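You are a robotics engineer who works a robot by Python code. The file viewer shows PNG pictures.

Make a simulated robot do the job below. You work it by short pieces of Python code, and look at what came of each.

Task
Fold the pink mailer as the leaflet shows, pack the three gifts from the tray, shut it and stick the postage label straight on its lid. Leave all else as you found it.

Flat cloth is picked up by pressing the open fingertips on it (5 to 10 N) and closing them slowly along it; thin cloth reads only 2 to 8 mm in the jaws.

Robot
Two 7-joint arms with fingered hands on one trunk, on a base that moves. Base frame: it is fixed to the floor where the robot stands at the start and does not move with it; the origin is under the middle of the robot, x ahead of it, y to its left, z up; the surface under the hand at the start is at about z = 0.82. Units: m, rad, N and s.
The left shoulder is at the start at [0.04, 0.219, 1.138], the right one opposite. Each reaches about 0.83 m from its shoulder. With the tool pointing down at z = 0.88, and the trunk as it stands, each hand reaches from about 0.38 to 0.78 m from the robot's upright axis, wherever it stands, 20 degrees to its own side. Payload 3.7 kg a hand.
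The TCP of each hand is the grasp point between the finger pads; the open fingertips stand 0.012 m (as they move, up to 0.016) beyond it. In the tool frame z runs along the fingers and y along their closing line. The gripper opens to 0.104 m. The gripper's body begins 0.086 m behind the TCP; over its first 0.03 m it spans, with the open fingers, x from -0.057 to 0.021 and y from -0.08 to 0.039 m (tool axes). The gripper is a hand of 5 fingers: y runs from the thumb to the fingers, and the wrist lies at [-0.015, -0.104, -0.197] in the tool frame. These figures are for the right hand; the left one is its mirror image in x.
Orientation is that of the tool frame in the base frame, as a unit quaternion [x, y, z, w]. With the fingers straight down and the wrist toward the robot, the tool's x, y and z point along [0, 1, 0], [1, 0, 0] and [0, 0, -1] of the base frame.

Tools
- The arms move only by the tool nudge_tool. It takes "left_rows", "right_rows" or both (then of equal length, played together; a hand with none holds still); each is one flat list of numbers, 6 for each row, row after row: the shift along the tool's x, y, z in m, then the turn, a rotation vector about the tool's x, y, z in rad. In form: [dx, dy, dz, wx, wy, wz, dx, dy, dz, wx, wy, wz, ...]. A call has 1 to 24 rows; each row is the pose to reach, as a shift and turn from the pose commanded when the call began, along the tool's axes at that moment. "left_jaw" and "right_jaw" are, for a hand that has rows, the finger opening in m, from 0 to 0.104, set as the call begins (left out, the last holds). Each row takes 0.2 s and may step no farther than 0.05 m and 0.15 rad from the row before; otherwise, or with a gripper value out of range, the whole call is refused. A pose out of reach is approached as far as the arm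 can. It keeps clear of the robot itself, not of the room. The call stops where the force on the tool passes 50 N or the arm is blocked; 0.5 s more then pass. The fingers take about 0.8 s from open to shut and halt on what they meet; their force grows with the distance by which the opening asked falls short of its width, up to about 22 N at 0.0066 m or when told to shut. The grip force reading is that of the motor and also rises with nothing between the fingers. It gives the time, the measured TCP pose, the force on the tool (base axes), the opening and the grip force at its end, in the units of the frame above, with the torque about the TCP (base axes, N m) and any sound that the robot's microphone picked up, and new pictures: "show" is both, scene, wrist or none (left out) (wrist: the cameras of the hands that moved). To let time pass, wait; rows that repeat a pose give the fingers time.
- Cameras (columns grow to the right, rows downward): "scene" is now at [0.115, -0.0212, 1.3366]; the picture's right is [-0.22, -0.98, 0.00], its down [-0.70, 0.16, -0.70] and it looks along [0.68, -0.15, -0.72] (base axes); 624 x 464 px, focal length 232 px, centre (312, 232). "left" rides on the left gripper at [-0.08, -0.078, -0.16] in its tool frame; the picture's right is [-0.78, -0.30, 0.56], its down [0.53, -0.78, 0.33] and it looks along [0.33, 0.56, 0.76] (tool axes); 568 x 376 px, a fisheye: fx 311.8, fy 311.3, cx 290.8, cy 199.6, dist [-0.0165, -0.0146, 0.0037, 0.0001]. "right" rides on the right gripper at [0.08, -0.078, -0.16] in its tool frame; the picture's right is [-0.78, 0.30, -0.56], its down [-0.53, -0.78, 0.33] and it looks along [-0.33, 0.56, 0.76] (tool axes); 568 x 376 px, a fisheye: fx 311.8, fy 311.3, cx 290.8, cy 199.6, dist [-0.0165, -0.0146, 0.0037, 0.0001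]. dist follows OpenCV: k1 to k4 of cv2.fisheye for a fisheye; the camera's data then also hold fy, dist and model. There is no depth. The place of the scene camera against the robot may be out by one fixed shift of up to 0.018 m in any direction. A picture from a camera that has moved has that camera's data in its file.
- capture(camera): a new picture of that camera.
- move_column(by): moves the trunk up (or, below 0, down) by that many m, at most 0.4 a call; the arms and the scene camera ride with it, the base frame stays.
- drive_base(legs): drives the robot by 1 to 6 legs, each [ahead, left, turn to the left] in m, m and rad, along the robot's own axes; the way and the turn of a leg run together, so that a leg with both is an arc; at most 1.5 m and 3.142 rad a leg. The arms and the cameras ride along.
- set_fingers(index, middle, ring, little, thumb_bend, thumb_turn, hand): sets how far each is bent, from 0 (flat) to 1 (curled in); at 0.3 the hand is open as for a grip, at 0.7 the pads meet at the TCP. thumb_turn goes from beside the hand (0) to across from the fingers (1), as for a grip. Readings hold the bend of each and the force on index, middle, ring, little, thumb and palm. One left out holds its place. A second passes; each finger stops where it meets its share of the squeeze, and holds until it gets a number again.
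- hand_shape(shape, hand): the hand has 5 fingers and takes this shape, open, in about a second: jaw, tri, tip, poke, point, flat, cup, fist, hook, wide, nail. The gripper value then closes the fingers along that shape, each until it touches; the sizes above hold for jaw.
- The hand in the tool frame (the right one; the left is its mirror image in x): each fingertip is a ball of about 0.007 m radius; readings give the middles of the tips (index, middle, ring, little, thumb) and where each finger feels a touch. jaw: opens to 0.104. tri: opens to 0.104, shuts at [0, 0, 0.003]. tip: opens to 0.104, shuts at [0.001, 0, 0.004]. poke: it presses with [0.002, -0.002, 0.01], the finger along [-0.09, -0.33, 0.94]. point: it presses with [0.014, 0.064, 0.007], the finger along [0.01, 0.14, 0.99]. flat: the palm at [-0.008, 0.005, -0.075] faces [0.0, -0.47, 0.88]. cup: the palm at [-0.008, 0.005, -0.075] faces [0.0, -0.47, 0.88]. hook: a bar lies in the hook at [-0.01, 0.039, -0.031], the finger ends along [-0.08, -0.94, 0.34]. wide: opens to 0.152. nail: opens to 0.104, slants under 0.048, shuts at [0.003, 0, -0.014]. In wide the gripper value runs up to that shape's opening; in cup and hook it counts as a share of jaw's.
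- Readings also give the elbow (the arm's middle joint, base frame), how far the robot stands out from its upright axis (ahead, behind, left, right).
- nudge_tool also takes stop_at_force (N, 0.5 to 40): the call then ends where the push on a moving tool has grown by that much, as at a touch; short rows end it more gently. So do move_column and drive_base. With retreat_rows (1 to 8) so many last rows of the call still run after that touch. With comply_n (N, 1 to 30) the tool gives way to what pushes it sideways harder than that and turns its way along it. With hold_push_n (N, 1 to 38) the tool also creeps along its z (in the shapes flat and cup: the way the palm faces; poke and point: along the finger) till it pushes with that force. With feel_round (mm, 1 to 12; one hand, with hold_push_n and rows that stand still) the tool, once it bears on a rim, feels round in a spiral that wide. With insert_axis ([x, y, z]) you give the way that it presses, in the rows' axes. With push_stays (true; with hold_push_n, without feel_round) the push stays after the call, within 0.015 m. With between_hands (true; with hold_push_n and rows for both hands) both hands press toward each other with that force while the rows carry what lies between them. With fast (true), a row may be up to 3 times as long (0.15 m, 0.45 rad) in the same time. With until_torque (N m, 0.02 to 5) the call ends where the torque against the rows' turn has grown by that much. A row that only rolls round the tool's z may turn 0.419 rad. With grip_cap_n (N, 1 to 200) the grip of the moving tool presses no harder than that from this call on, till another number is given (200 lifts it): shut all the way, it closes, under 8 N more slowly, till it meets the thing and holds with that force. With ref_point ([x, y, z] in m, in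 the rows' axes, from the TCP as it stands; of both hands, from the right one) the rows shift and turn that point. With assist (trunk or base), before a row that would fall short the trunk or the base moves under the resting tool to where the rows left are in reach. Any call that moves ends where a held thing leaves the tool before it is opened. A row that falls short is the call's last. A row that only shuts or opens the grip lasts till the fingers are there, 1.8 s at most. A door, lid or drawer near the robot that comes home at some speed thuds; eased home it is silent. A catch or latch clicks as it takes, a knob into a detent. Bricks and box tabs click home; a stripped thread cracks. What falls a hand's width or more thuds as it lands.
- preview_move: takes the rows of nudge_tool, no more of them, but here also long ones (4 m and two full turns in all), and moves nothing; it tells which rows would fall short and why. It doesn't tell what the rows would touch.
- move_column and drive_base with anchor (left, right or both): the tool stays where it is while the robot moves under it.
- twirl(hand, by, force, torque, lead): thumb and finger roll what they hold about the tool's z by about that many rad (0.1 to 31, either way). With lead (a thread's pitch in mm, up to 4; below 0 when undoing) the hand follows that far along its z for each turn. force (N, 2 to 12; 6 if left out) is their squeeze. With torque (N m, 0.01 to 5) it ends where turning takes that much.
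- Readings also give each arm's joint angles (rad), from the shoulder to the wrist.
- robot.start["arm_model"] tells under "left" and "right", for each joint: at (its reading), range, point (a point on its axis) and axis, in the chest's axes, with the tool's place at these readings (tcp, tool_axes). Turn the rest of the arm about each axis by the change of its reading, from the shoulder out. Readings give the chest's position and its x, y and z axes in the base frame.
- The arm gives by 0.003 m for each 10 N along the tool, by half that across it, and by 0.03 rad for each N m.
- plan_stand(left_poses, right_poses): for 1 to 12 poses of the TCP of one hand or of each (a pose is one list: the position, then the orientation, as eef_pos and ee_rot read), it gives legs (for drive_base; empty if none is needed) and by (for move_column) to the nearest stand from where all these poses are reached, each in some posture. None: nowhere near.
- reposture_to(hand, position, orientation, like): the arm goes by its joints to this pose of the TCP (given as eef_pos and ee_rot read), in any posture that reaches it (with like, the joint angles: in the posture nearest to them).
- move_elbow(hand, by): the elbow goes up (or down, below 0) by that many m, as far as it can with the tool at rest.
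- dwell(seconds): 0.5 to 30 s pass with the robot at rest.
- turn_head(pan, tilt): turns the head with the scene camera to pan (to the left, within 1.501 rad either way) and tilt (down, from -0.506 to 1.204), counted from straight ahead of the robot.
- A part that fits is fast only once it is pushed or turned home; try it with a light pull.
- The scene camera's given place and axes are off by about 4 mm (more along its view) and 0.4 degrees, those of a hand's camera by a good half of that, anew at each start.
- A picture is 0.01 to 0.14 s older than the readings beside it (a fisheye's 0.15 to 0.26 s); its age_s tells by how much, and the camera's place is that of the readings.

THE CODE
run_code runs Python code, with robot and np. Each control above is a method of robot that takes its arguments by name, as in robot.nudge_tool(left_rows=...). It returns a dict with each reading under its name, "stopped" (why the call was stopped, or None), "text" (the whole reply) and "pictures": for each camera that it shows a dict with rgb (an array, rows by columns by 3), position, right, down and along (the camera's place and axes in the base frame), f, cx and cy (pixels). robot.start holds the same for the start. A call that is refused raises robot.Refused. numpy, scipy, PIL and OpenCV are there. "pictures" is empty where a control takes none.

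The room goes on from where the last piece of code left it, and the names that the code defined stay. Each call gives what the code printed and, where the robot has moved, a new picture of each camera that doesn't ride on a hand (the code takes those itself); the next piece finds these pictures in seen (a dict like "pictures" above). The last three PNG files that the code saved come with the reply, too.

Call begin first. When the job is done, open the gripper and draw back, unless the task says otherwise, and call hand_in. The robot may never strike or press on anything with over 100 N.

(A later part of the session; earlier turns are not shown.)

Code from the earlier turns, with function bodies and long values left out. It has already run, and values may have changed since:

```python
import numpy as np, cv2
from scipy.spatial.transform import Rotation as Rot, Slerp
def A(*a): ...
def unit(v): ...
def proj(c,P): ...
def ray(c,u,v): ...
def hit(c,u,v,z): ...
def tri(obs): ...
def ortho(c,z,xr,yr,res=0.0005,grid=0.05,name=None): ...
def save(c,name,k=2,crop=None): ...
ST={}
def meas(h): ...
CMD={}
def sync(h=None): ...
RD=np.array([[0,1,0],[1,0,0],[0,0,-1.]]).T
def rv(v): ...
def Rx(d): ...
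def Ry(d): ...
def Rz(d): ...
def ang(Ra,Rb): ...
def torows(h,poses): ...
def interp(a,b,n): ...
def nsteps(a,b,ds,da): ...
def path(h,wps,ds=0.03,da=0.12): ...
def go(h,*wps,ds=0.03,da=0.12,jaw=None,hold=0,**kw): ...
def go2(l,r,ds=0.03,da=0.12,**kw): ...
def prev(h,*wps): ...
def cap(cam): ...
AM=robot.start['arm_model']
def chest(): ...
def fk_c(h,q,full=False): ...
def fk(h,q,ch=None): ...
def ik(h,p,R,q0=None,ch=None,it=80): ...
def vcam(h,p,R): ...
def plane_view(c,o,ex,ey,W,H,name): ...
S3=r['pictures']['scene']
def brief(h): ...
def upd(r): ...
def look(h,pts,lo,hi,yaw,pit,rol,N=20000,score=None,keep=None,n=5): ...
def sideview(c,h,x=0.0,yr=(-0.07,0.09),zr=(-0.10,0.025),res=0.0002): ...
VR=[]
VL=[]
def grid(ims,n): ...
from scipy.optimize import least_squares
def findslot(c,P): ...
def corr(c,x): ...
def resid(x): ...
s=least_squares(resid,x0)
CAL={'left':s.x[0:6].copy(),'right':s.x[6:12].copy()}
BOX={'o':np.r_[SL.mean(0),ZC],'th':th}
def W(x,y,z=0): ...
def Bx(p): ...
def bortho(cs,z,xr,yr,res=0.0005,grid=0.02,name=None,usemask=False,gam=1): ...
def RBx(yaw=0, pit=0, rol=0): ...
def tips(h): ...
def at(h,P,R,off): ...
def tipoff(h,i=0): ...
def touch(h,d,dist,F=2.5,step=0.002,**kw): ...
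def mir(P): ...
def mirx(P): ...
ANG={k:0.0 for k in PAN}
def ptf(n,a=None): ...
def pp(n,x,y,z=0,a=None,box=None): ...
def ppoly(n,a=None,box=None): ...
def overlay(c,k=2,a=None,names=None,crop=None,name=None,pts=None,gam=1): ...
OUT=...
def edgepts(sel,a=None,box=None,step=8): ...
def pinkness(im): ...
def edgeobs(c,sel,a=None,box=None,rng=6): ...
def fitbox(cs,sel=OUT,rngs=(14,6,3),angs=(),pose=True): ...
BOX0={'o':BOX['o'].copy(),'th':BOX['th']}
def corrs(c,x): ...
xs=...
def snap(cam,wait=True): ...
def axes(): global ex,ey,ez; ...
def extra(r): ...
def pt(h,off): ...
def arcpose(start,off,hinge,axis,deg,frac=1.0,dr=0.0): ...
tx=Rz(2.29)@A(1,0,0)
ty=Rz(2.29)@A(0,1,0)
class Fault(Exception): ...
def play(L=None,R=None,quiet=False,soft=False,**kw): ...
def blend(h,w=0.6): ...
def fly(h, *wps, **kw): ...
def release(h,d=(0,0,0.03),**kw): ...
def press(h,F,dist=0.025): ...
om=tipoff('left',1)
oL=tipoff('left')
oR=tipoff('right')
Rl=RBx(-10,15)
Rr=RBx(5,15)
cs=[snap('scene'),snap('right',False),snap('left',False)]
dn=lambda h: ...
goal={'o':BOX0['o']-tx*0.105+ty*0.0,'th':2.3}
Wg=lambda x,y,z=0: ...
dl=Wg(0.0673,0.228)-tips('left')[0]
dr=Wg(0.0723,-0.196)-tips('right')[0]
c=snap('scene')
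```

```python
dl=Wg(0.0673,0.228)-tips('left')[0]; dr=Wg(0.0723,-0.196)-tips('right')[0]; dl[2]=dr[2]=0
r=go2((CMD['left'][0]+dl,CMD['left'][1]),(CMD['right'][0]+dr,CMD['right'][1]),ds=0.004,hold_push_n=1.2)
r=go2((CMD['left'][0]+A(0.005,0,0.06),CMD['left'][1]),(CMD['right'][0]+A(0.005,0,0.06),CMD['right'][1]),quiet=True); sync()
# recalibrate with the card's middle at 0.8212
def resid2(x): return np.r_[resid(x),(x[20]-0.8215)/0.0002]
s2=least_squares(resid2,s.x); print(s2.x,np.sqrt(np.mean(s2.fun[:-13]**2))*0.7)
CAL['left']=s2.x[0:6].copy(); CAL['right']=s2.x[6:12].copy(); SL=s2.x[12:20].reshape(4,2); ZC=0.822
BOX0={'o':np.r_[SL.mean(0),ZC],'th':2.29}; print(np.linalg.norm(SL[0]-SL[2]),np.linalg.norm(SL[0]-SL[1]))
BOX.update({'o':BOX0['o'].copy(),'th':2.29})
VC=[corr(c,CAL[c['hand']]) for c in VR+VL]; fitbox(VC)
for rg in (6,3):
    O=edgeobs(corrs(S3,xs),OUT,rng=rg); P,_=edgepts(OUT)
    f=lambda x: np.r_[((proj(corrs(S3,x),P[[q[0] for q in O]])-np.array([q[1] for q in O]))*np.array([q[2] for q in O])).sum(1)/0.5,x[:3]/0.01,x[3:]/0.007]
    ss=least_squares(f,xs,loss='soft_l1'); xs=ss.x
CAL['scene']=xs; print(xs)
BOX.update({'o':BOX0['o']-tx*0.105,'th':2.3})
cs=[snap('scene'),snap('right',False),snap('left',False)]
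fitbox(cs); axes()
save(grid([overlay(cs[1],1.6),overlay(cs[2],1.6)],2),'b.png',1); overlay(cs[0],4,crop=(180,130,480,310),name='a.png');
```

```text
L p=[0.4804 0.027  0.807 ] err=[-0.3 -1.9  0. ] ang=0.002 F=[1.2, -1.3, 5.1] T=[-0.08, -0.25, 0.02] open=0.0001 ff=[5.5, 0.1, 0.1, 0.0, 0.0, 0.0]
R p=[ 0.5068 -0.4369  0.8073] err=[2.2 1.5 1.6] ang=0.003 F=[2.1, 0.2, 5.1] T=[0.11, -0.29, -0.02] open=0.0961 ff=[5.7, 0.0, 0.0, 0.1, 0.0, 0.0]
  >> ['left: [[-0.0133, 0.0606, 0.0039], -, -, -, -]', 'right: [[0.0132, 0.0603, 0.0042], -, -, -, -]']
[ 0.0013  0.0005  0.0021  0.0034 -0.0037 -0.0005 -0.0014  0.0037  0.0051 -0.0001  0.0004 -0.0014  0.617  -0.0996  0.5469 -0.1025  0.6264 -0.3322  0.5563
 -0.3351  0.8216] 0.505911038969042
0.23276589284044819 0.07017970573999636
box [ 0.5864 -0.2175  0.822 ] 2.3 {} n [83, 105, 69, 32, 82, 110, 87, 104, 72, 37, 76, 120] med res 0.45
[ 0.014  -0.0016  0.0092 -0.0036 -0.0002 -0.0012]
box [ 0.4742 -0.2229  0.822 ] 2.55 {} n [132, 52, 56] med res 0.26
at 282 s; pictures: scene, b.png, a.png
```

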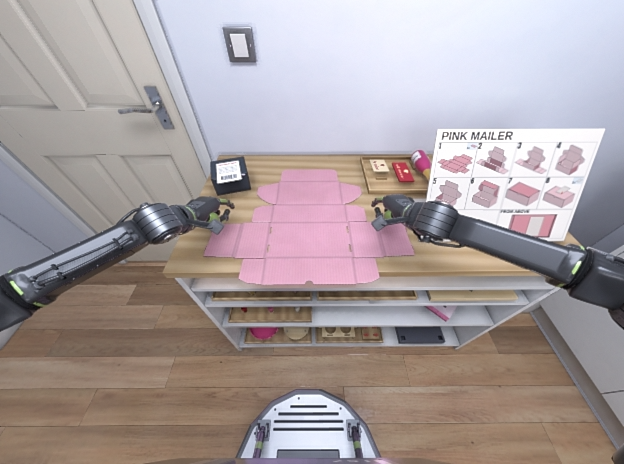

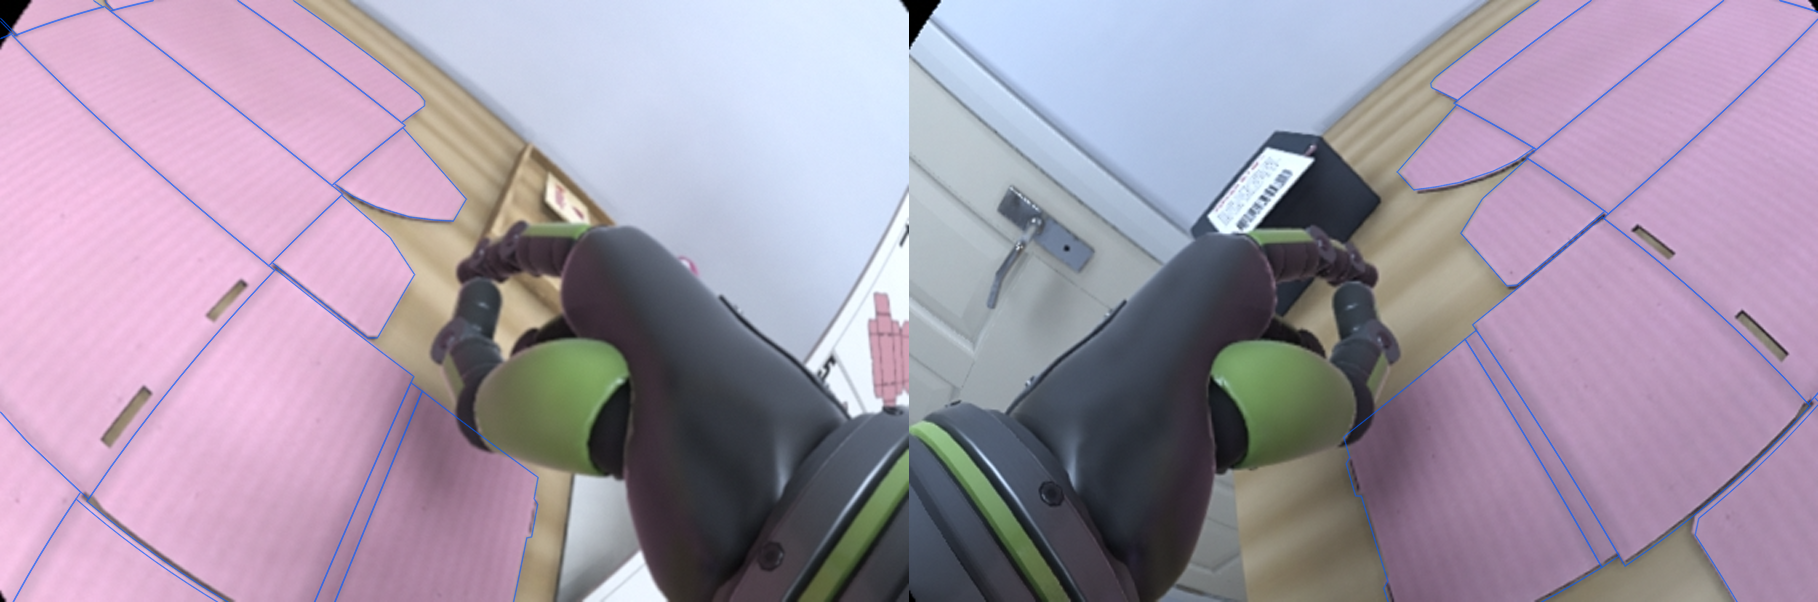

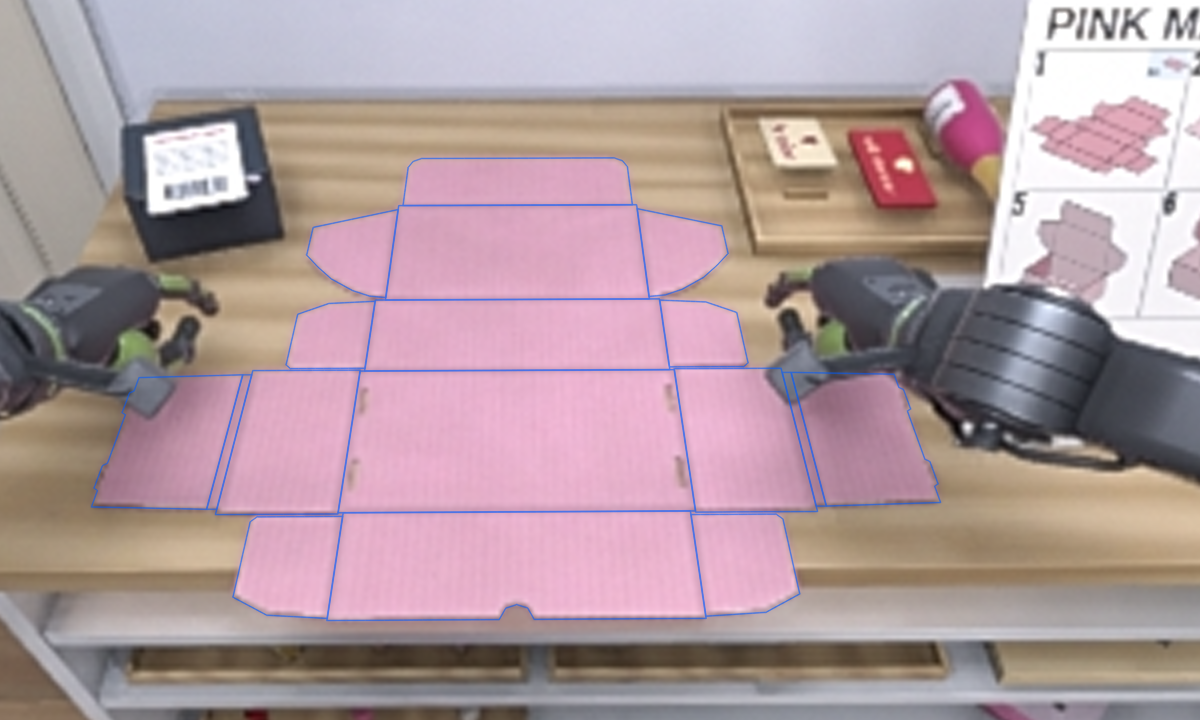

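```python
upd(robot.hand_shape(shape='tip',hand='left')); go('left',CMD['left'],jaw=0.104,hold=3,quiet=True)
fly('left',(W(0.012,0.05,0.06),RBx(-85)),(W(0.012,0.05,0.025),RBx(-85)))
press('left',20); print(Bx(tips('left')[[0,4]]))
upd(robot.hand_shape(shape='nail',hand='right')); go('right',CMD['right'],jaw=0.044,hold=3,quiet=True)
upd(robot.set_fingers(index=1.0,middle=1,ring=1,little=1,hand='right')); upd(robot.dwell(seconds=0.5)); print(ST['right_fingertips'])
oT=tipoff('right',4); Rr=RBx(0,25)
wp=[at('right',W(-0.12,-0.12,0.08),RBx(0,15),oT),at('right',W(-0.175,-0.05,0.04),Rr,oT),at('right',W(-0.175,-0.05,-0.018),Rr,oT)]
prev('right',*wp); fly('right',*wp)
cs=[snap('scene'),snap('right',False),snap('left',False)]
save(grid([overlay(cs[1],1.6),overlay(cs[2],1.6)],2),'b.png',1)
```

```text
L p=[ 0.4846 -0.1724  0.8328] err=[0.3 0.6 9.4] ang=0.002 F=[-0.6, -1.1, 0.9] T=[0.02, 0.01, 0.0] open=0.0922 ff=[0.2, 0.0, 0.0, 0.1, 1.0, 0.1]
  >> ['left: [[-0.0006, 0.0591, 0.0088], -, -, -, [-0.0004, -0.0591, 0.0085]]', 'stopped in row 12 (left hand): FORCEhe tool got']
L p=[ 0.485  -0.1736  0.831 ] err=[ 0.4 -1.2 -1.8] ang=0.015 F=[-1.5, 0.6, 20.3] T=[0.07, 0.08, -0.03] open=0.0894 ff=[10.5, 0.1, 0.1, 0.0, 10.6, 0.0] meanF=[-1.11, 0.96, 16.17]
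  >> ['left: [[-0.0018, 0.0591, 0.008], -, -, -, [-0.0021, -0.0669, 0.0056]]']
[[ 0.0175 -0.0076  0.007 ]
 [ 0.0066  0.1093  0.0079]]
[[0.0043, -0.0077, -0.0408], [-0.0096, -0.0067, -0.0564], [-0.0234, -0.0089, -0.0627], [-0.0361, -0.0098, -0.0669], [0.0007, -0.0302, -0.0157]]
right hand would fall short: row 3 (row 3: joint 3, 5 at its end (1 is at the shoulder); short by 0.01 m and 0.0 rad; another posture of the arm reaches the last pose; with assist the robot looks for a place from which the rows are in reach)
right fingertips at the last pose, as now bent (base frame): [[0.308, -0.276, 0.84], [0.306, -0.291, 0.851], [0.302, -0.306, 0.855], [0.301, -0.318, 0.859], [0.302, -0.281, 0.803]]
at 306 s; pictures: scene, b.png
```

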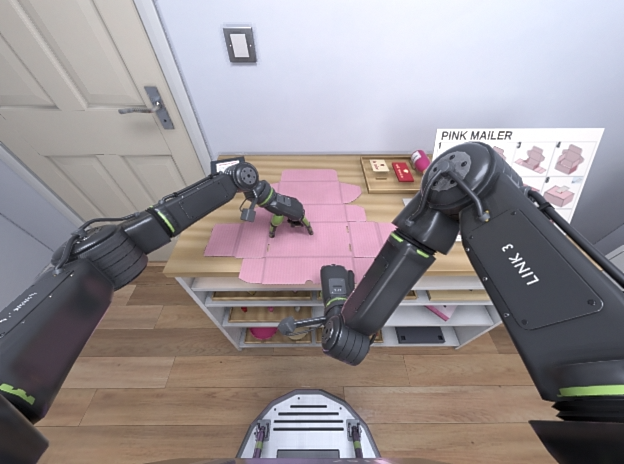

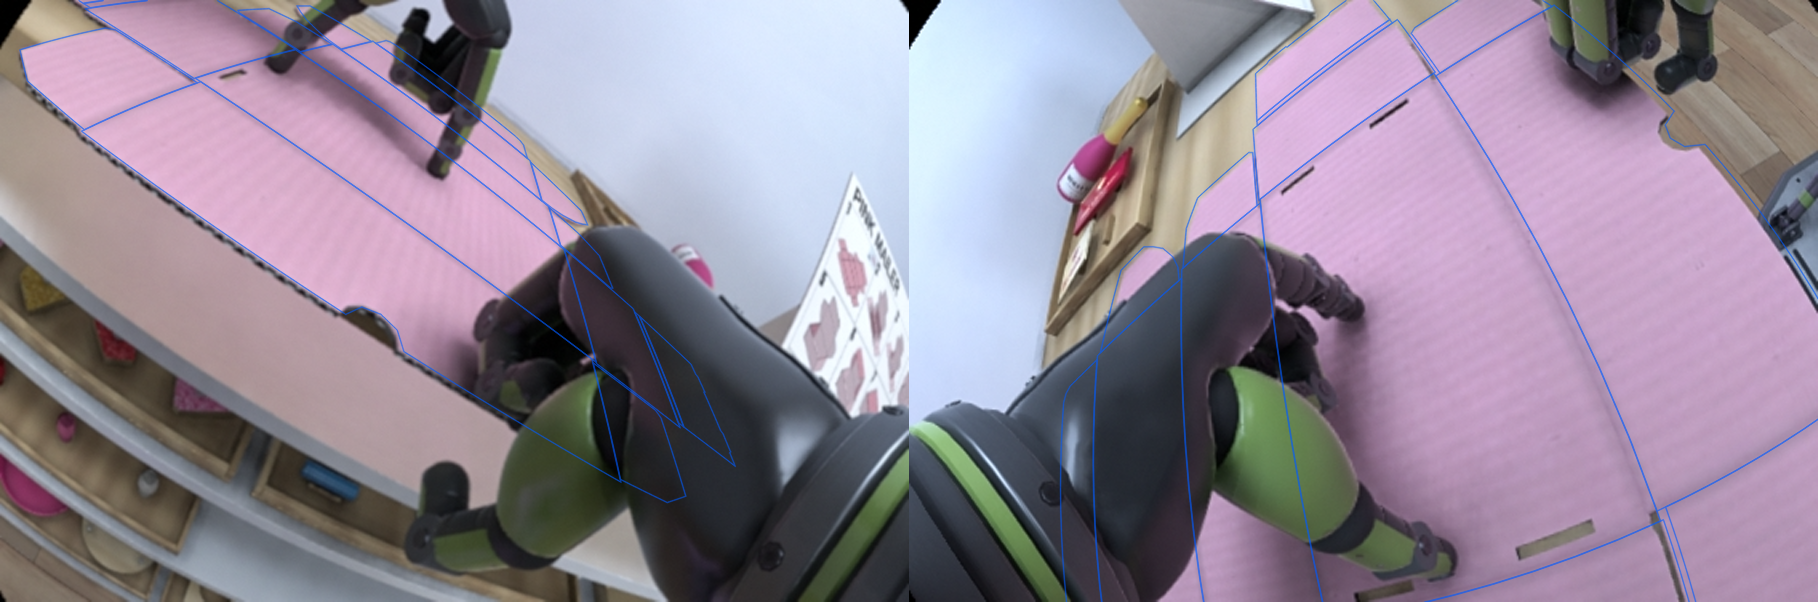

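```python
print(brief('right'),ST['right_joint angles'],Bx(tips('right')[4]))
def wallpt(side,phi,r,off,s):
    # point at distance r along the wall, off on its outer side, s along the crease
    ph=np.radians(phi); out=r*np.cos(ph)+off*np.sin(ph); z=r*np.sin(ph)-off*np.cos(ph)
    return {'F':lambda:W(-0.067-out,s,z),'B':lambda:W(0.067+out,s,z),'L':lambda:W(s,0.123+out,z),'R':lambda:W(s,-0.123-out,z)}[side]()
def Fpose(phi): return at('right',wallpt('F',phi,0.070,0.0095,-0.05),RBx(0,25-0.22*max(phi,0)),oT)
go('right',at('right',W(-0.175,-0.05,-0.014),Rr,oT),Fpose(-3),ds=0.008)
def sweep(h,fn,a0,angs,step=3,side='F',tip=4,show=True):
    ims=[]
    for a in angs:
        n=max(1,int(np.ceil(abs(a-a0)/step))); P=[fn(x) for x in np.linspace(a0,a,n+1)[1:]]; a0=a
        r=play(**{h[0].upper():P+[P[-1]]*3},quiet=True); F=np.array(ST[h+'_mean force'])@Rz(BOX['th']); o='left' if h=='right' else 'right'
        print(a,'F',np.round(F,2),'|F|',round(np.linalg.norm(F),2),'ff',ST[h+'_finger forces'],'tip',Bx(tips(h)[tip]),'other',ST[o+'_finger forces'])
        if np.linalg.norm(F)>9: raise Fault('force')
sweep('right',Fpose,-3,(3,6,10,15,20,30,45))
cs=[snap('scene',False),snap('right',False),snap('left',False)]; ANG['F']=45
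save(grid([overlay(cs[1],1.6),overlay(cs[2],1.6)],2),'b.png',1)
```

```text
R p=[ 0.3368 -0.2771  0.8047] err=[0.5 1.1 1. ] ang=0.005 F=[-0.6, -0.2, -0.3] T=[0.0, -0.05, 0.05] open=0.0350 ff=[0.0, 0.0, 0.1, 0.0, 0.1, 0.1] meanF=[-0.09, 0.24, -0.22] [1.632, 0.028, -2.553, 2.129, -2.864, 1.637, -0.51] [-0.1737 -0.0471 -0.0156]
R p=[ 0.3381 -0.2775  0.8025] err=[-36.1   0.7  -4.9] ang=0.009 F=[0.5, 0.2, 1.2] T=[0.01, 0.02, 0.0] open=0.0350 ff=[0.0, 0.0, 0.0, 0.1, 0.0, 0.1]
  >> ['left: [[-0.0021, 0.0595, 0.0095], -, -, -, [-0.0023, -0.0639, 0.0068]]', 'right hand out of reach, approached as far as the arm can: row 1 (row 1: joint 3, 5 at its end (1 is at the shoulder); short by 0.004 m and 0.017 rad)']
Traceback (most recent call last):
  File "code36", line 8, in <module>
    go('right',at('right',W(-0.175,-0.05,-0.014),Rr,oT),Fpose(-3),ds=0.008)
    ~~^^^^^^^^^^^^^^^^^^^^^^^^^^^^^^^^^^^^^^^^^^^^^^^^^^^^^^^^^^^^^^^^^^^^^
  File "code30", line 24, in play
    if r['bad'] and not soft: raise Fault('move fell short or stopped')
                              ^^^^^^^^^^^^^^^^^^^^^^^^^^^^^^^^^^^^^^^^^
Fault: move fell short or stopped
at 310 s; pictures: scene
```

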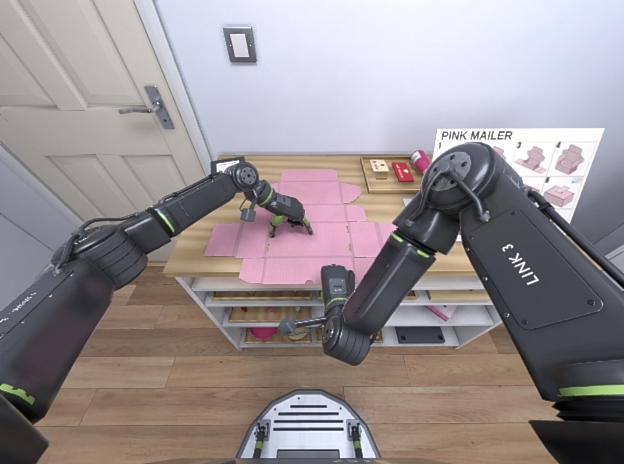

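```python
def trackik(h,poses,q0,ch=None,pr=True):
    q=np.array(q0,float); out=[]; rg=np.array(AM[h]['range'])
    for p,R in poses:
        q,e=ik(h,p,R,q,ch); out.append(q.copy())
        if pr: print(np.round(q,2),'err',round(e,4),'margin',round(float(np.minimum(q-rg[:,0],rg[:,1]-q).min()),2),'elbow',fk(h,q,ch)[2][3])
    return out
free=(A(0.30,-0.50,1.02),RBx(10,10))
qs=trackik('right',[free,at('right',W(-0.175,-0.05,0.04),Rr,oT),at('right',W(-0.175,-0.05,-0.014),Rr,oT)]+[Fpose(a) for a in (0,30,60,90,120)],[1.3,0.9,-1.2,2.1,1.0,-1.5,0.9])
```

```text
[ 1.48  1.59 -1.3   2.47  1.17 -1.07  0.82] err 0.0116 margin 0.04 elbow [-0.0083 -0.7716  1.1654]
[ 1.01  0.54 -1.71  2.27 -0.14 -1.73  1.67] err 0.0 margin 0.25 elbow [ 0.2101 -0.5914  1.0092]
[ 0.93  0.53 -1.79  2.14 -0.25 -1.64  1.74] err 0.0001 margin 0.37 elbow [ 0.1975 -0.5897  0.9893]
[ 0.98  0.53 -1.74  2.05 -0.18 -1.54  1.72] err 0.0 margin 0.46 elbow [ 0.2065 -0.5891  1.0015]
[ 1.07  0.54 -1.64  2.11  0.07 -1.55  1.63] err 0.0001 margin 0.4 elbow [ 0.2185 -0.5925  1.0246]
[ 1.16  0.54 -1.54  2.05  0.32 -1.52  1.52] err 0.0001 margin 0.46 elbow [ 0.231  -0.5907  1.0488]
[ 1.23  0.51 -1.48  1.89  0.54 -1.44  1.4 ] err 0.0001 margin 0.56 elbow [ 0.2423 -0.5816  1.0665]
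[ 1.26  0.45 -1.45  1.66  0.71 -1.36  1.25] err 0.0001 margin 0.65 elbow [ 0.2522 -0.5635  1.0738]
at 310 s; pictures: none, as the robot has not moved
```

```python
sync('right')
r=go('right',(CMD['right'][0]+A(0.0,0,0.06),RBx(0,15)),(A(0.37,-0.42,0.97),RBx(0,5)),soft=True); sync('right')
free=(A(0.35,-0.45,0.99),RBx(0,10))
q,e=ik('right',*free,[1.3,0.9,-1.2,2.1,1.0,-1.5,0.9]); print(q,e)
def repost(h,pose,like):
    r=upd(robot.reposture_to(hand=h,position=[float(x) for x in pose[0]],orientation=[float(x) for x in Rot.from_matrix(pose[1]).as_quat()],like=[float(x) for x in like])); sync(h); print(extra(r),ST[h+'_joint angles'],meas(h)[0]); return r
r=repost('right',free,q); print(brief('left'))
```

```text
R p=[ 0.3697 -0.4213  0.969 ] err=[-0.3 -1.3 -1. ] ang=0.007 F=[-0.2, 0.2, -0.2] T=[0.04, -0.01, 0.0] open=0.0350 ff=[0.0, 0.0, 0.1, 0.1, 0.1, 0.1]
  >> ['left: [[-0.0025, 0.0589, 0.0091], -, -, -, [-0.0021, -0.0644, 0.0064]]']
[ 1.1948  1.1885 -1.148   2.4424  0.7725 -1.4224  1.214 ] 4.112584732479387e-06
['left: [[-0.0035, 0.0594, 0.0092], -, -, -, [-0.0026, -0.064, 0.0068]]'] [1.236, 1.201, -1.166, 2.452, 0.798, -1.426, 1.22] [ 0.3501 -0.4505  0.9902]
L p=[ 0.4851 -0.1748  0.8299] err=[ 0.1 -1.2 -1.1] ang=0.006 F=[-1.0, 0.1, 19.3] T=[-0.1, 0.01, -0.06] open=0.0887 ff=[10.7, 0.0, 0.0, 0.1, 8.8, 0.0]
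at 320 s; pictures: scene
```

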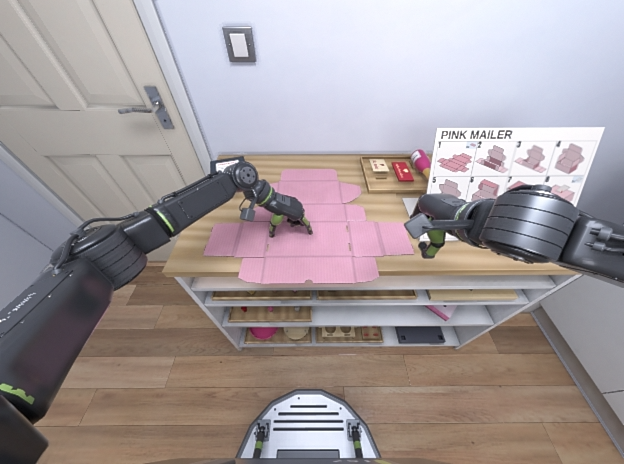

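```python
cs=[snap('scene'),snap('left',False)]; ANG['F']=0; fitbox(cs); axes()
fly('right',at('right',W(-0.175,-0.05,0.04),Rr,oT),at('right',W(-0.175,-0.05,-0.014),Rr,oT))
go('right',Fpose(-3),ds=0.008)
def sweep(h,fn,a0,angs,step=3,tip=4,lim=9):
    for a in angs:
        n=max(1,int(np.ceil(abs(a-a0)/step))); P=[fn(x) for x in np.linspace(a0,a,n+1)[1:]]; a0=a
        r=play(**{h[0].upper():P+[P[-1]]*3},quiet=True); F=np.array(ST[h+'_mean force'])@Rz(BOX['th']); o='left' if h=='right' else 'right'
        print(a,'F',np.round(F,2),'|F|',round(np.linalg.norm(F),2),'ff',ST[h+'_finger forces'],'tip',Bx(tips(h)[tip]),'other',ST[o+'_finger forces'])
        if np.linalg.norm(F)>lim: raise Fault('force')
sweep('right',Fpose,-3,(3,6,10,15,20,30,45))
cs=[snap('scene',False),snap('right',False),snap('left',False)]; ANG['F']=45
save(grid([overlay(cs[1],1.6),overlay(cs[2],1.6)],2),'b.png',1)
```

```text
box [ 0.4778 -0.2217  0.822 ] 2.39 {} n [118, 67] med res 0.69
R p=[ 0.3774 -0.2742  0.8084] err=[-0.3  2.4  1. ] ang=0.005 F=[0.0, 0.7, -0.5] T=[0.04, -0.04, -0.01] open=0.0349 ff=[0.1, 0.0, 0.0, 0.1, 0.4, 0.0]
  >> ['left: [[-0.003, 0.0584, 0.0088], -, -, -, [-0.0046, -0.0645, 0.0074]]', 'right: [-, -, -, -, [-0.0027, -0.0401, -0.032]]']
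3 F [-0.09  0.   -0.92] |F| 0.92 ff [0.0, 0.0, 0.0, 0.1, 1.1, 0.1] tip [-0.1379 -0.0479 -0.0055] other [10.0, 0.1, 0.1, 0.0, 9.8, 0.0]
6 F [-0.66  0.33 -1.4 ] |F| 1.58 ff [0.0, 0.0, 0.0, 0.0, 1.6, 0.1] tip [-0.1376 -0.0479 -0.0034] other [10.3, 0.1, 0.0, 0.1, 9.6, 0.0]
10 F [-0.48  0.47 -2.6 ] |F| 2.69 ff [0.0, 0.0, 0.0, 0.0, 2.5, 0.0] tip [-0.1374 -0.048   0.0016] other [10.4, 0.0, 0.1, 0.1, 9.8, 0.0]
15 F [-0.26  0.18 -3.37] |F| 3.39 ff [0.0, 0.0, 0.0, 0.1, 2.8, 0.0] tip [-0.1363 -0.0487  0.0054] other [10.3, 0.1, 0.0, 0.0, 9.7, 0.1]
20 F [-0.73 -0.17 -4.29] |F| 4.35 ff [0.0, 0.0, 0.0, 0.0, 4.3, 0.1] tip [-0.1359 -0.0479  0.0112] other [10.4, 0.0, 0.0, 0.0, 9.5, 0.1]
30 F [-0.41  0.31 -5.45] |F| 5.47 ff [0.0, 0.1, 0.1, 0.0, 4.9, 0.0] tip [-0.1309 -0.0483  0.0231] other [10.4, 0.1, 0.1, 0.0, 9.4, 0.0]
45 F [-1.77 -0.72 -4.93] |F| 5.29 ff [0.0, 0.0, 0.0, 0.0, 4.5, 0.1] tip [-0.1235 -0.0481  0.0407] other [10.2, 0.0, 0.0, 0.0, 9.7, 0.0]
at 339 s; pictures: scene, b.png
```

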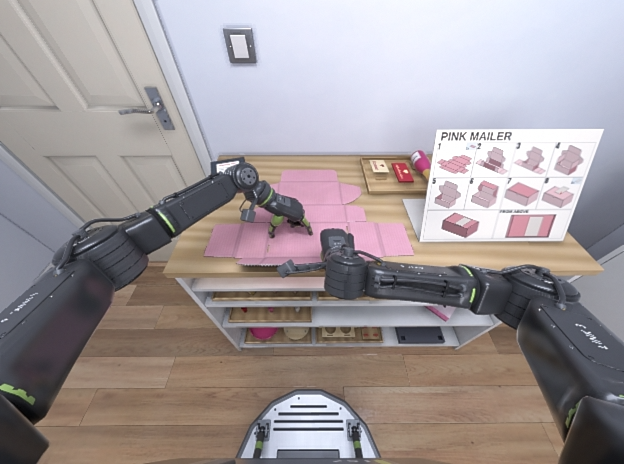

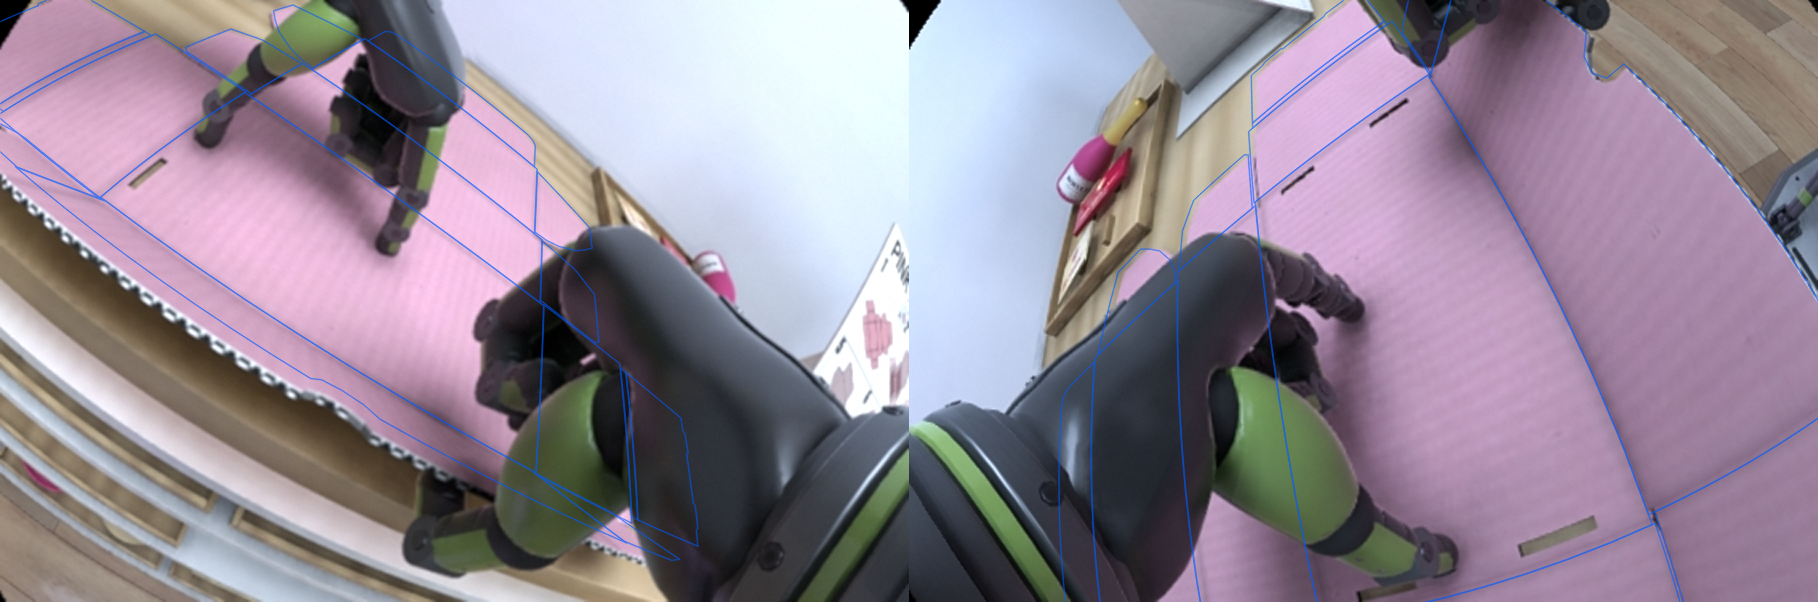

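```python
sweep('right',Fpose,45,(60,75,90,105))
c1=[snap('right',False),snap('left',False)]
sweep('right',Fpose,105,(98,91,84,77,70,62))
cs=[snap('scene',False),snap('right',False),snap('left',False)]
ANG['F']=103; a=[overlay(c,1.6) for c in c1]; ANG['F']=75
save(grid(a+[overlay(cs[1],1.6),overlay(cs[2],1.6)],2),'b.png',1)
```

```text
60 F [-2.78 -1.03 -3.66] |F| 4.71 ff [0.0, 0.1, 0.0, 0.0, 4.1, 0.0] tip [-0.1111 -0.0484  0.0526] other [10.5, 0.0, 0.0, 0.0, 9.6, 0.0]
75 F [-2.89 -0.17 -2.92] |F| 4.11 ff [0.0, 0.0, 0.0, 0.1, 3.8, 0.0] tip [-0.0952 -0.048   0.063 ] other [10.3, 0.0, 0.0, 0.0, 9.7, 0.1]
90 F [-3.38  0.12 -1.93] |F| 3.89 ff [0.1, 0.0, 0.0, 0.1, 3.2, 0.1] tip [-0.0766 -0.0481  0.0673] other [10.1, 0.0, 0.0, 0.0, 9.8, 0.1]
105 F [-3.52 -0.35 -0.85] |F| 3.64 ff [0.0, 0.1, 0.0, 0.1, 3.3, 0.0] tip [-0.0579 -0.0482  0.07  ] other [10.2, 0.0, 0.0, 0.1, 9.5, 0.0]
98 F [-1.59  0.03  0.95] |F| 1.85 ff [0.1, 0.1, 0.0, 0.1, 1.6, 0.0] tip [-0.0661 -0.0479  0.0705] other [10.3, 0.0, 0.0, 0.1, 9.5, 0.0]
91 F [-1.55  0.13  0.35] |F| 1.59 ff [0.0, 0.1, 0.0, 0.0, 1.4, 0.0] tip [-0.0744 -0.0485  0.0699] other [10.5, 0.0, 0.0, 0.1, 9.6, 0.0]
84 F [-0.84 -0.01  0.38] |F| 0.92 ff [0.0, 0.1, 0.0, 0.0, 0.8, 0.0] tip [-0.0812 -0.0482  0.066 ] other [10.4, 0.0, 0.1, 0.1, 9.8, 0.0]
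77 F [-1.03 -0.08 -0.03] |F| 1.04 ff [0.0, 0.1, 0.0, 0.0, 0.4, 0.0] tip [-0.0904 -0.049   0.0644] other [10.7, 0.0, 0.0, 0.0, 9.6, 0.1]
70 F [ 0.2   0.21 -0.14] |F| 0.32 ff [0.0, 0.0, 0.0, 0.1, 0.0, 0.0] tip [-0.0987 -0.0484  0.0619] other [10.4, 0.0, 0.0, 0.1, 10.0, 0.0]
62 F [ 0.14 -0.07  0.05] |F| 0.16 ff [0.0, 0.0, 0.1, 0.0, 0.0, 0.1] tip [-0.1066 -0.0469  0.0561] other [10.6, 0.0, 0.0, 0.1, 9.9, 0.1]
at 360 s; pictures: scene, b.png
```

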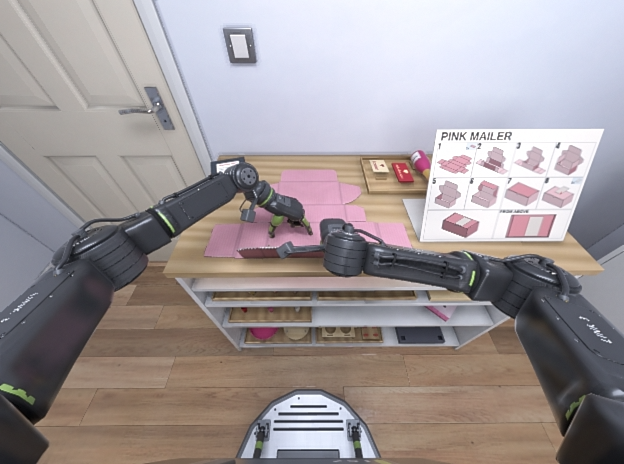

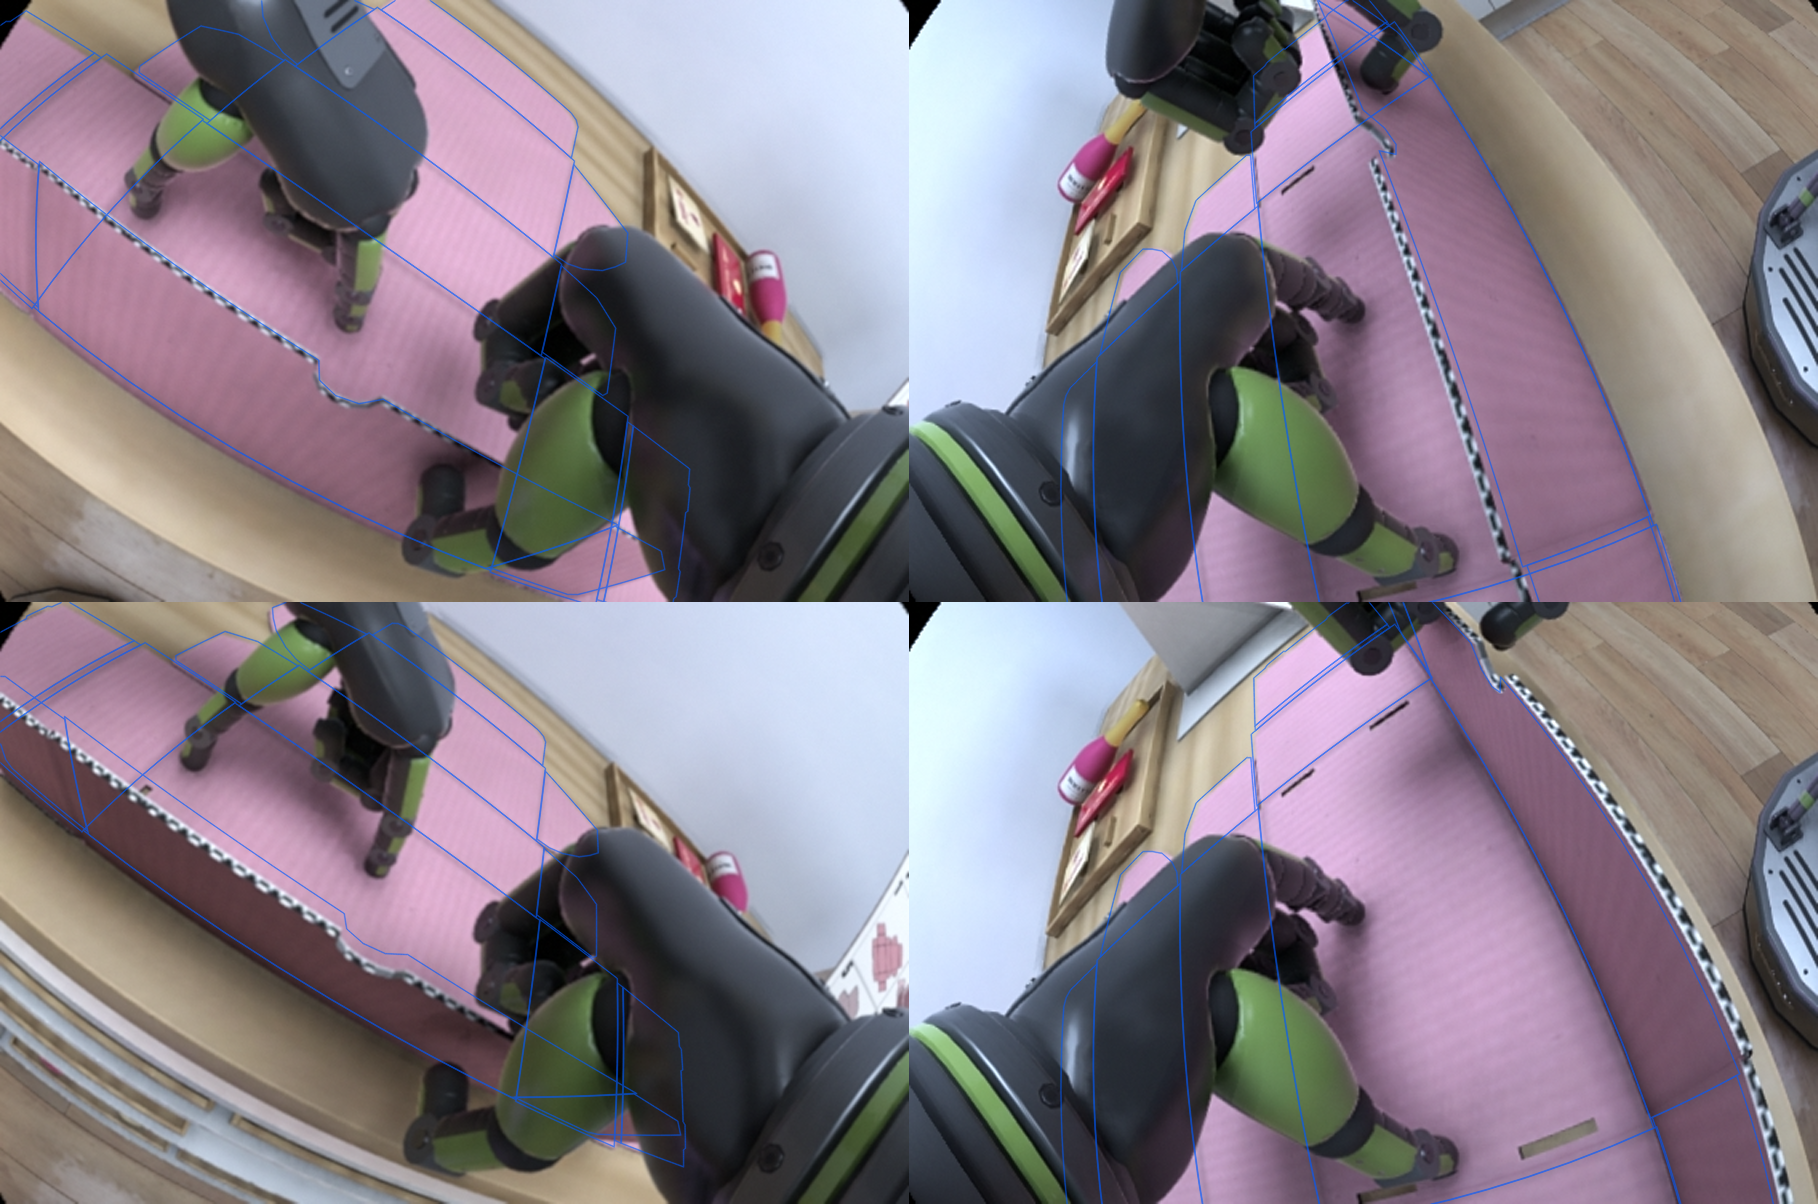

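```python
def edgescan(c,n,p,q,angs,name=None,z=-0.75):
    # score the flute texture along the panel edge p-q for each trial angle of that panel
    g=c['rgb'].astype(np.float32).mean(-1); k=pinkness(c['rgb']).astype(np.float32); out=[]
    for a in angs:
        aa=dict(ANG); aa[n]=a; P=np.linspace(pp(n,*p,z,aa),pp(n,*q,z,aa),int(np.hypot(p[0]-q[0],p[1]-q[1])*1.5)); uv=proj(c,P).astype(np.float32)
        ok=(uv[:,0]>1)&(uv[:,0]<g.shape[1]-2)&(uv[:,1]>1)&(uv[:,1]<g.shape[0]-2)
        if ok.sum()<10: out.append(0); continue
        v=cv2.remap(g,uv[ok,0][None],uv[ok,1][None],cv2.INTER_LINEAR)[0]; out.append(np.median(np.abs(v[3:]-v[:-3])))
    out=np.array(out); w=np.clip(out-0.6*out.max(),0,None); j=np.argmax(out); w[np.abs(np.array(angs)-angs[j])>3]=0
    return round(float((w*angs).sum()/(w.sum()+1e-9)),1),round(float(out.max()),1)
print(edgescan(cs[1],'F',(-149,15),(-149,115),np.arange(55,110,0.25)),edgescan(cs[2],'F',(-149,15),(-149,115),np.arange(55,110,0.25)))
print(edgescan(c1[0],'F',(-149,15),(-149,115),np.arange(85,125,0.25)),edgescan(c1[1],'F',(-149,15),(-149,115),np.arange(85,125,0.25)))
sweep('right',Fpose,62,(100,112,120),step=4)
c1=[snap('right',False),snap('left',False)]
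sweep('right',Fpose,120,(75,),step=4)
cs=[snap('scene',True),snap('right',False),snap('left',False)]
for c in c1+cs[1:]: print(edgescan(c,'F',(-149,15),(-149,115),np.arange(65,135,0.25)))
ANG['F']=120; a=[overlay(c,1.6) for c in c1]; ANG['F']=88
save(grid(a+[overlay(cs[1],1.6),overlay(cs[2],1.6)],2),'b.png',1)
```

```text
(70.5, 90.8) (73.3, 94.8)
(102.4, 61.0) (105.3, 77.4)
100 F [-2.26 -0.47 -0.11] |F| 2.31 ff [0.0, 0.1, 0.0, 0.0, 2.3, 0.0] tip [-0.0656 -0.0489  0.0687] other [10.5, 0.1, 0.1, 0.0, 10.0, 0.0]
112 F [-3.23  0.3   0.32] |F| 3.26 ff [0.0, 0.1, 0.0, 0.0, 2.9, 0.0] tip [-0.052  -0.0469  0.0657] other [10.4, 0.0, 0.1, 0.0, 10.1, 0.0]
120 F [-3.48  0.14  0.24] |F| 3.49 ff [0.0, 0.1, 0.0, 0.1, 3.3, 0.0] tip [-0.0411 -0.0483  0.0626] other [10.3, 0.0, 0.1, 0.0, 10.1, 0.0]
75 F [ 0.39 -0.03 -0.23] |F| 0.45 ff [0.0, 0.1, 0.0, 0.0, 0.1, 0.0] tip [-0.0945 -0.0491  0.0637] other [10.8, 0.0, 0.0, 0.0, 10.0, 0.0]
(117.3, 29.0)
(120.4, 35.1)
(84.7, 79.3)
(87.4, 88.4)
at 373 s; pictures: scene, b.png
```

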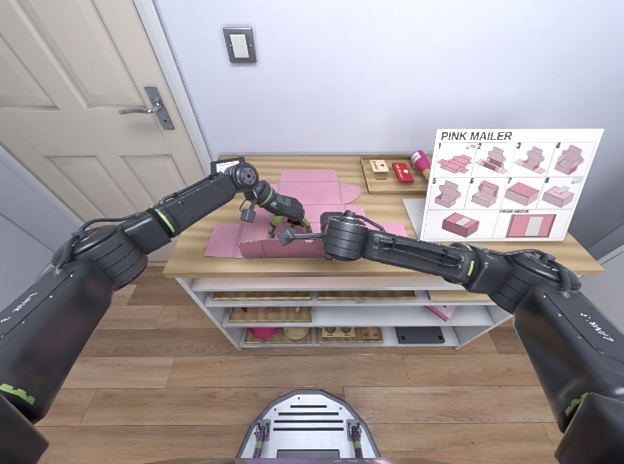

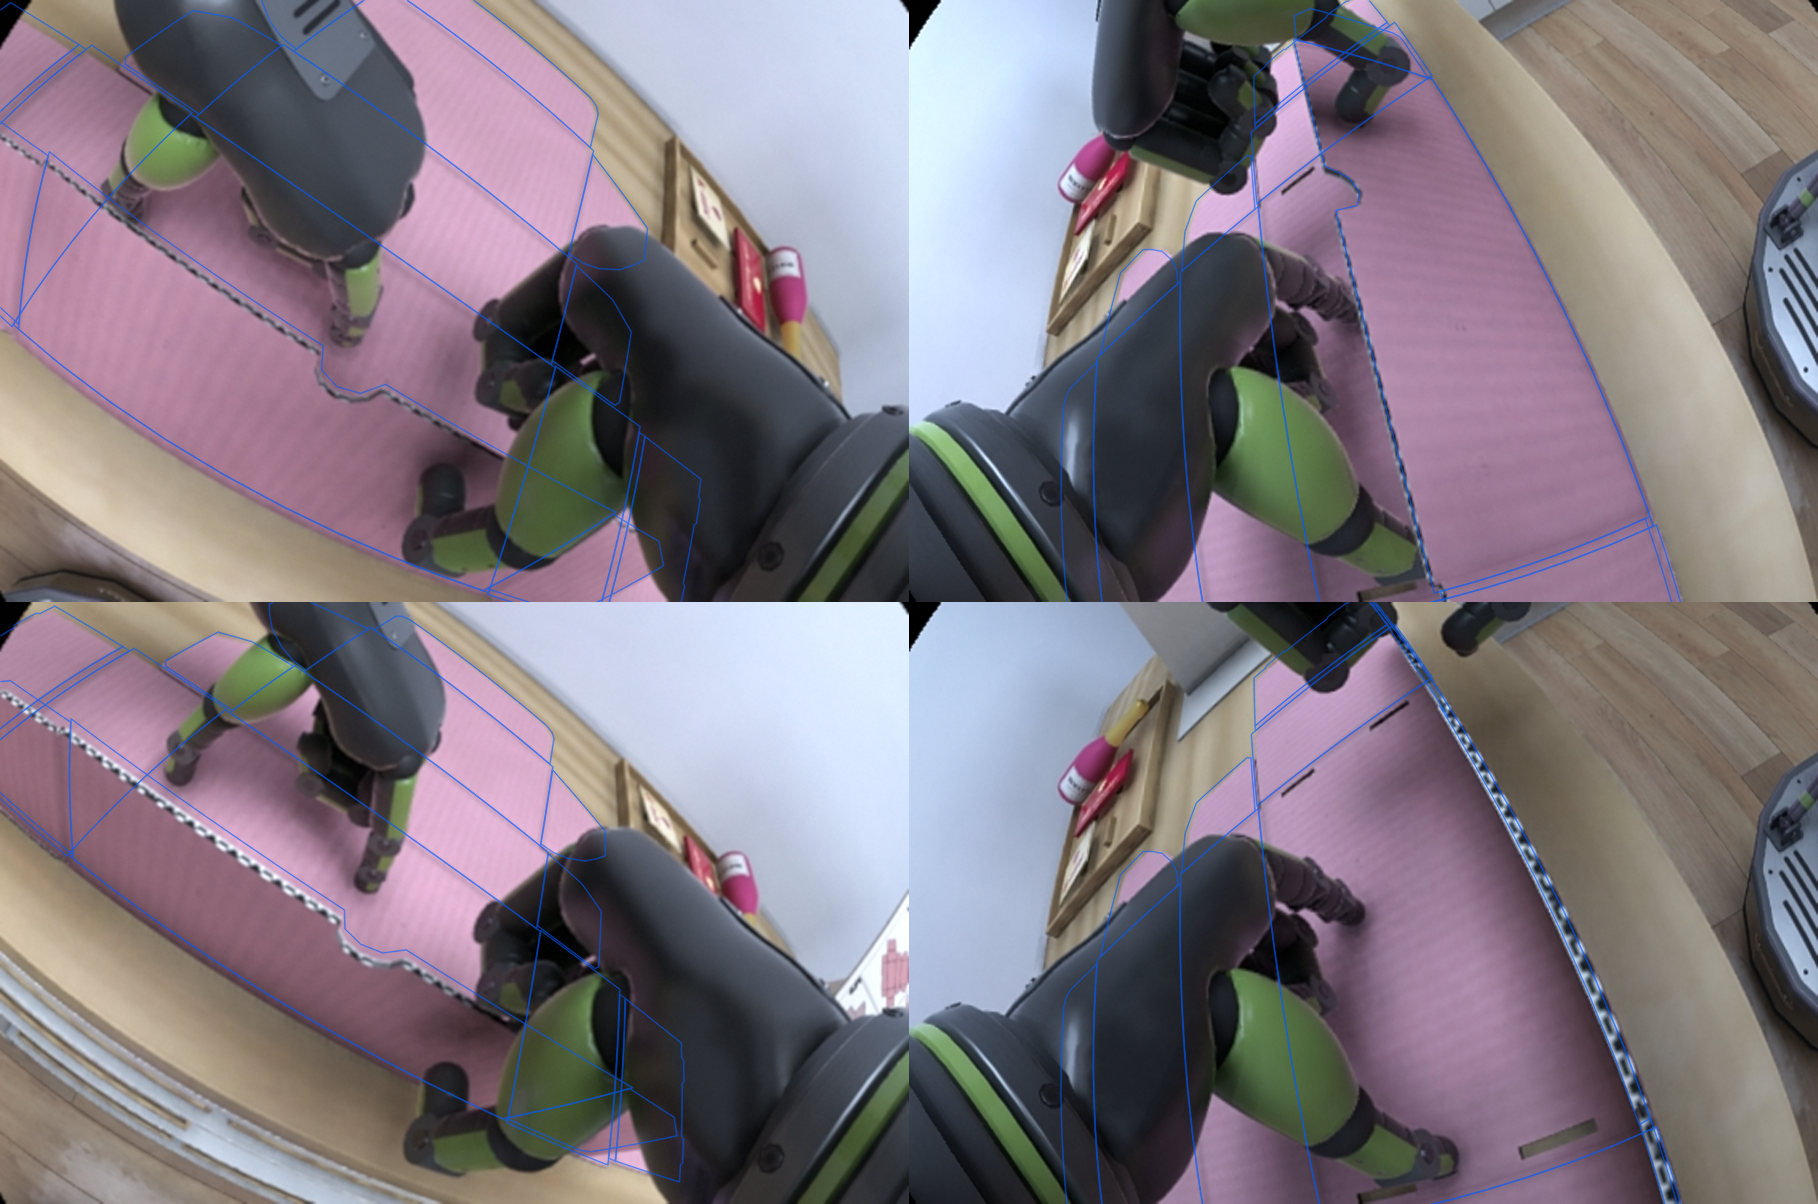

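```python
ANG['F']=87
fly('right',(CMD['right'][0]+A(-0.02,-0.02,0.08),RBx(0,5)),(A(0.40,-0.36,1.0),RBx(0,0)))
release('left',(0,0,0.13))
Rl=Rz(-68)@Ry(-40)@Rx(8)@RD
wp=[(A(0.52,-0.17,1.04),Rz(-70)@Ry(-20)@RD),(A(0.555,-0.215,1.035),Rl)]
prev('left',*wp); fly('left',*wp)
c=snap('left'); print(c['position'])
p,R=meas('right'); print(proj(c,np.array([p,p+R@A(0,-0.104,-0.197),p+R@A(0,0.09,-0.016),p+R@A(0,-0.07,0)])))
save(c,'l.png',2)
```

```text
every row is in reach
left fingertips at the last pose, as now bent (base frame): [[0.573, -0.256, 1.071], [0.545, -0.182, 1.069], [0.555, -0.168, 1.075], [0.562, -0.159, 1.081], [0.539, -0.173, 0.996]]
[ 0.4038 -0.1122  1.0955]
[[ 519.8648   85.0825]
 [ 428.4847 -169.0666]
 [ 424.9207  124.0527]
 [ 580.405    44.9434]]
at 383 s; pictures: scene, l.png
```

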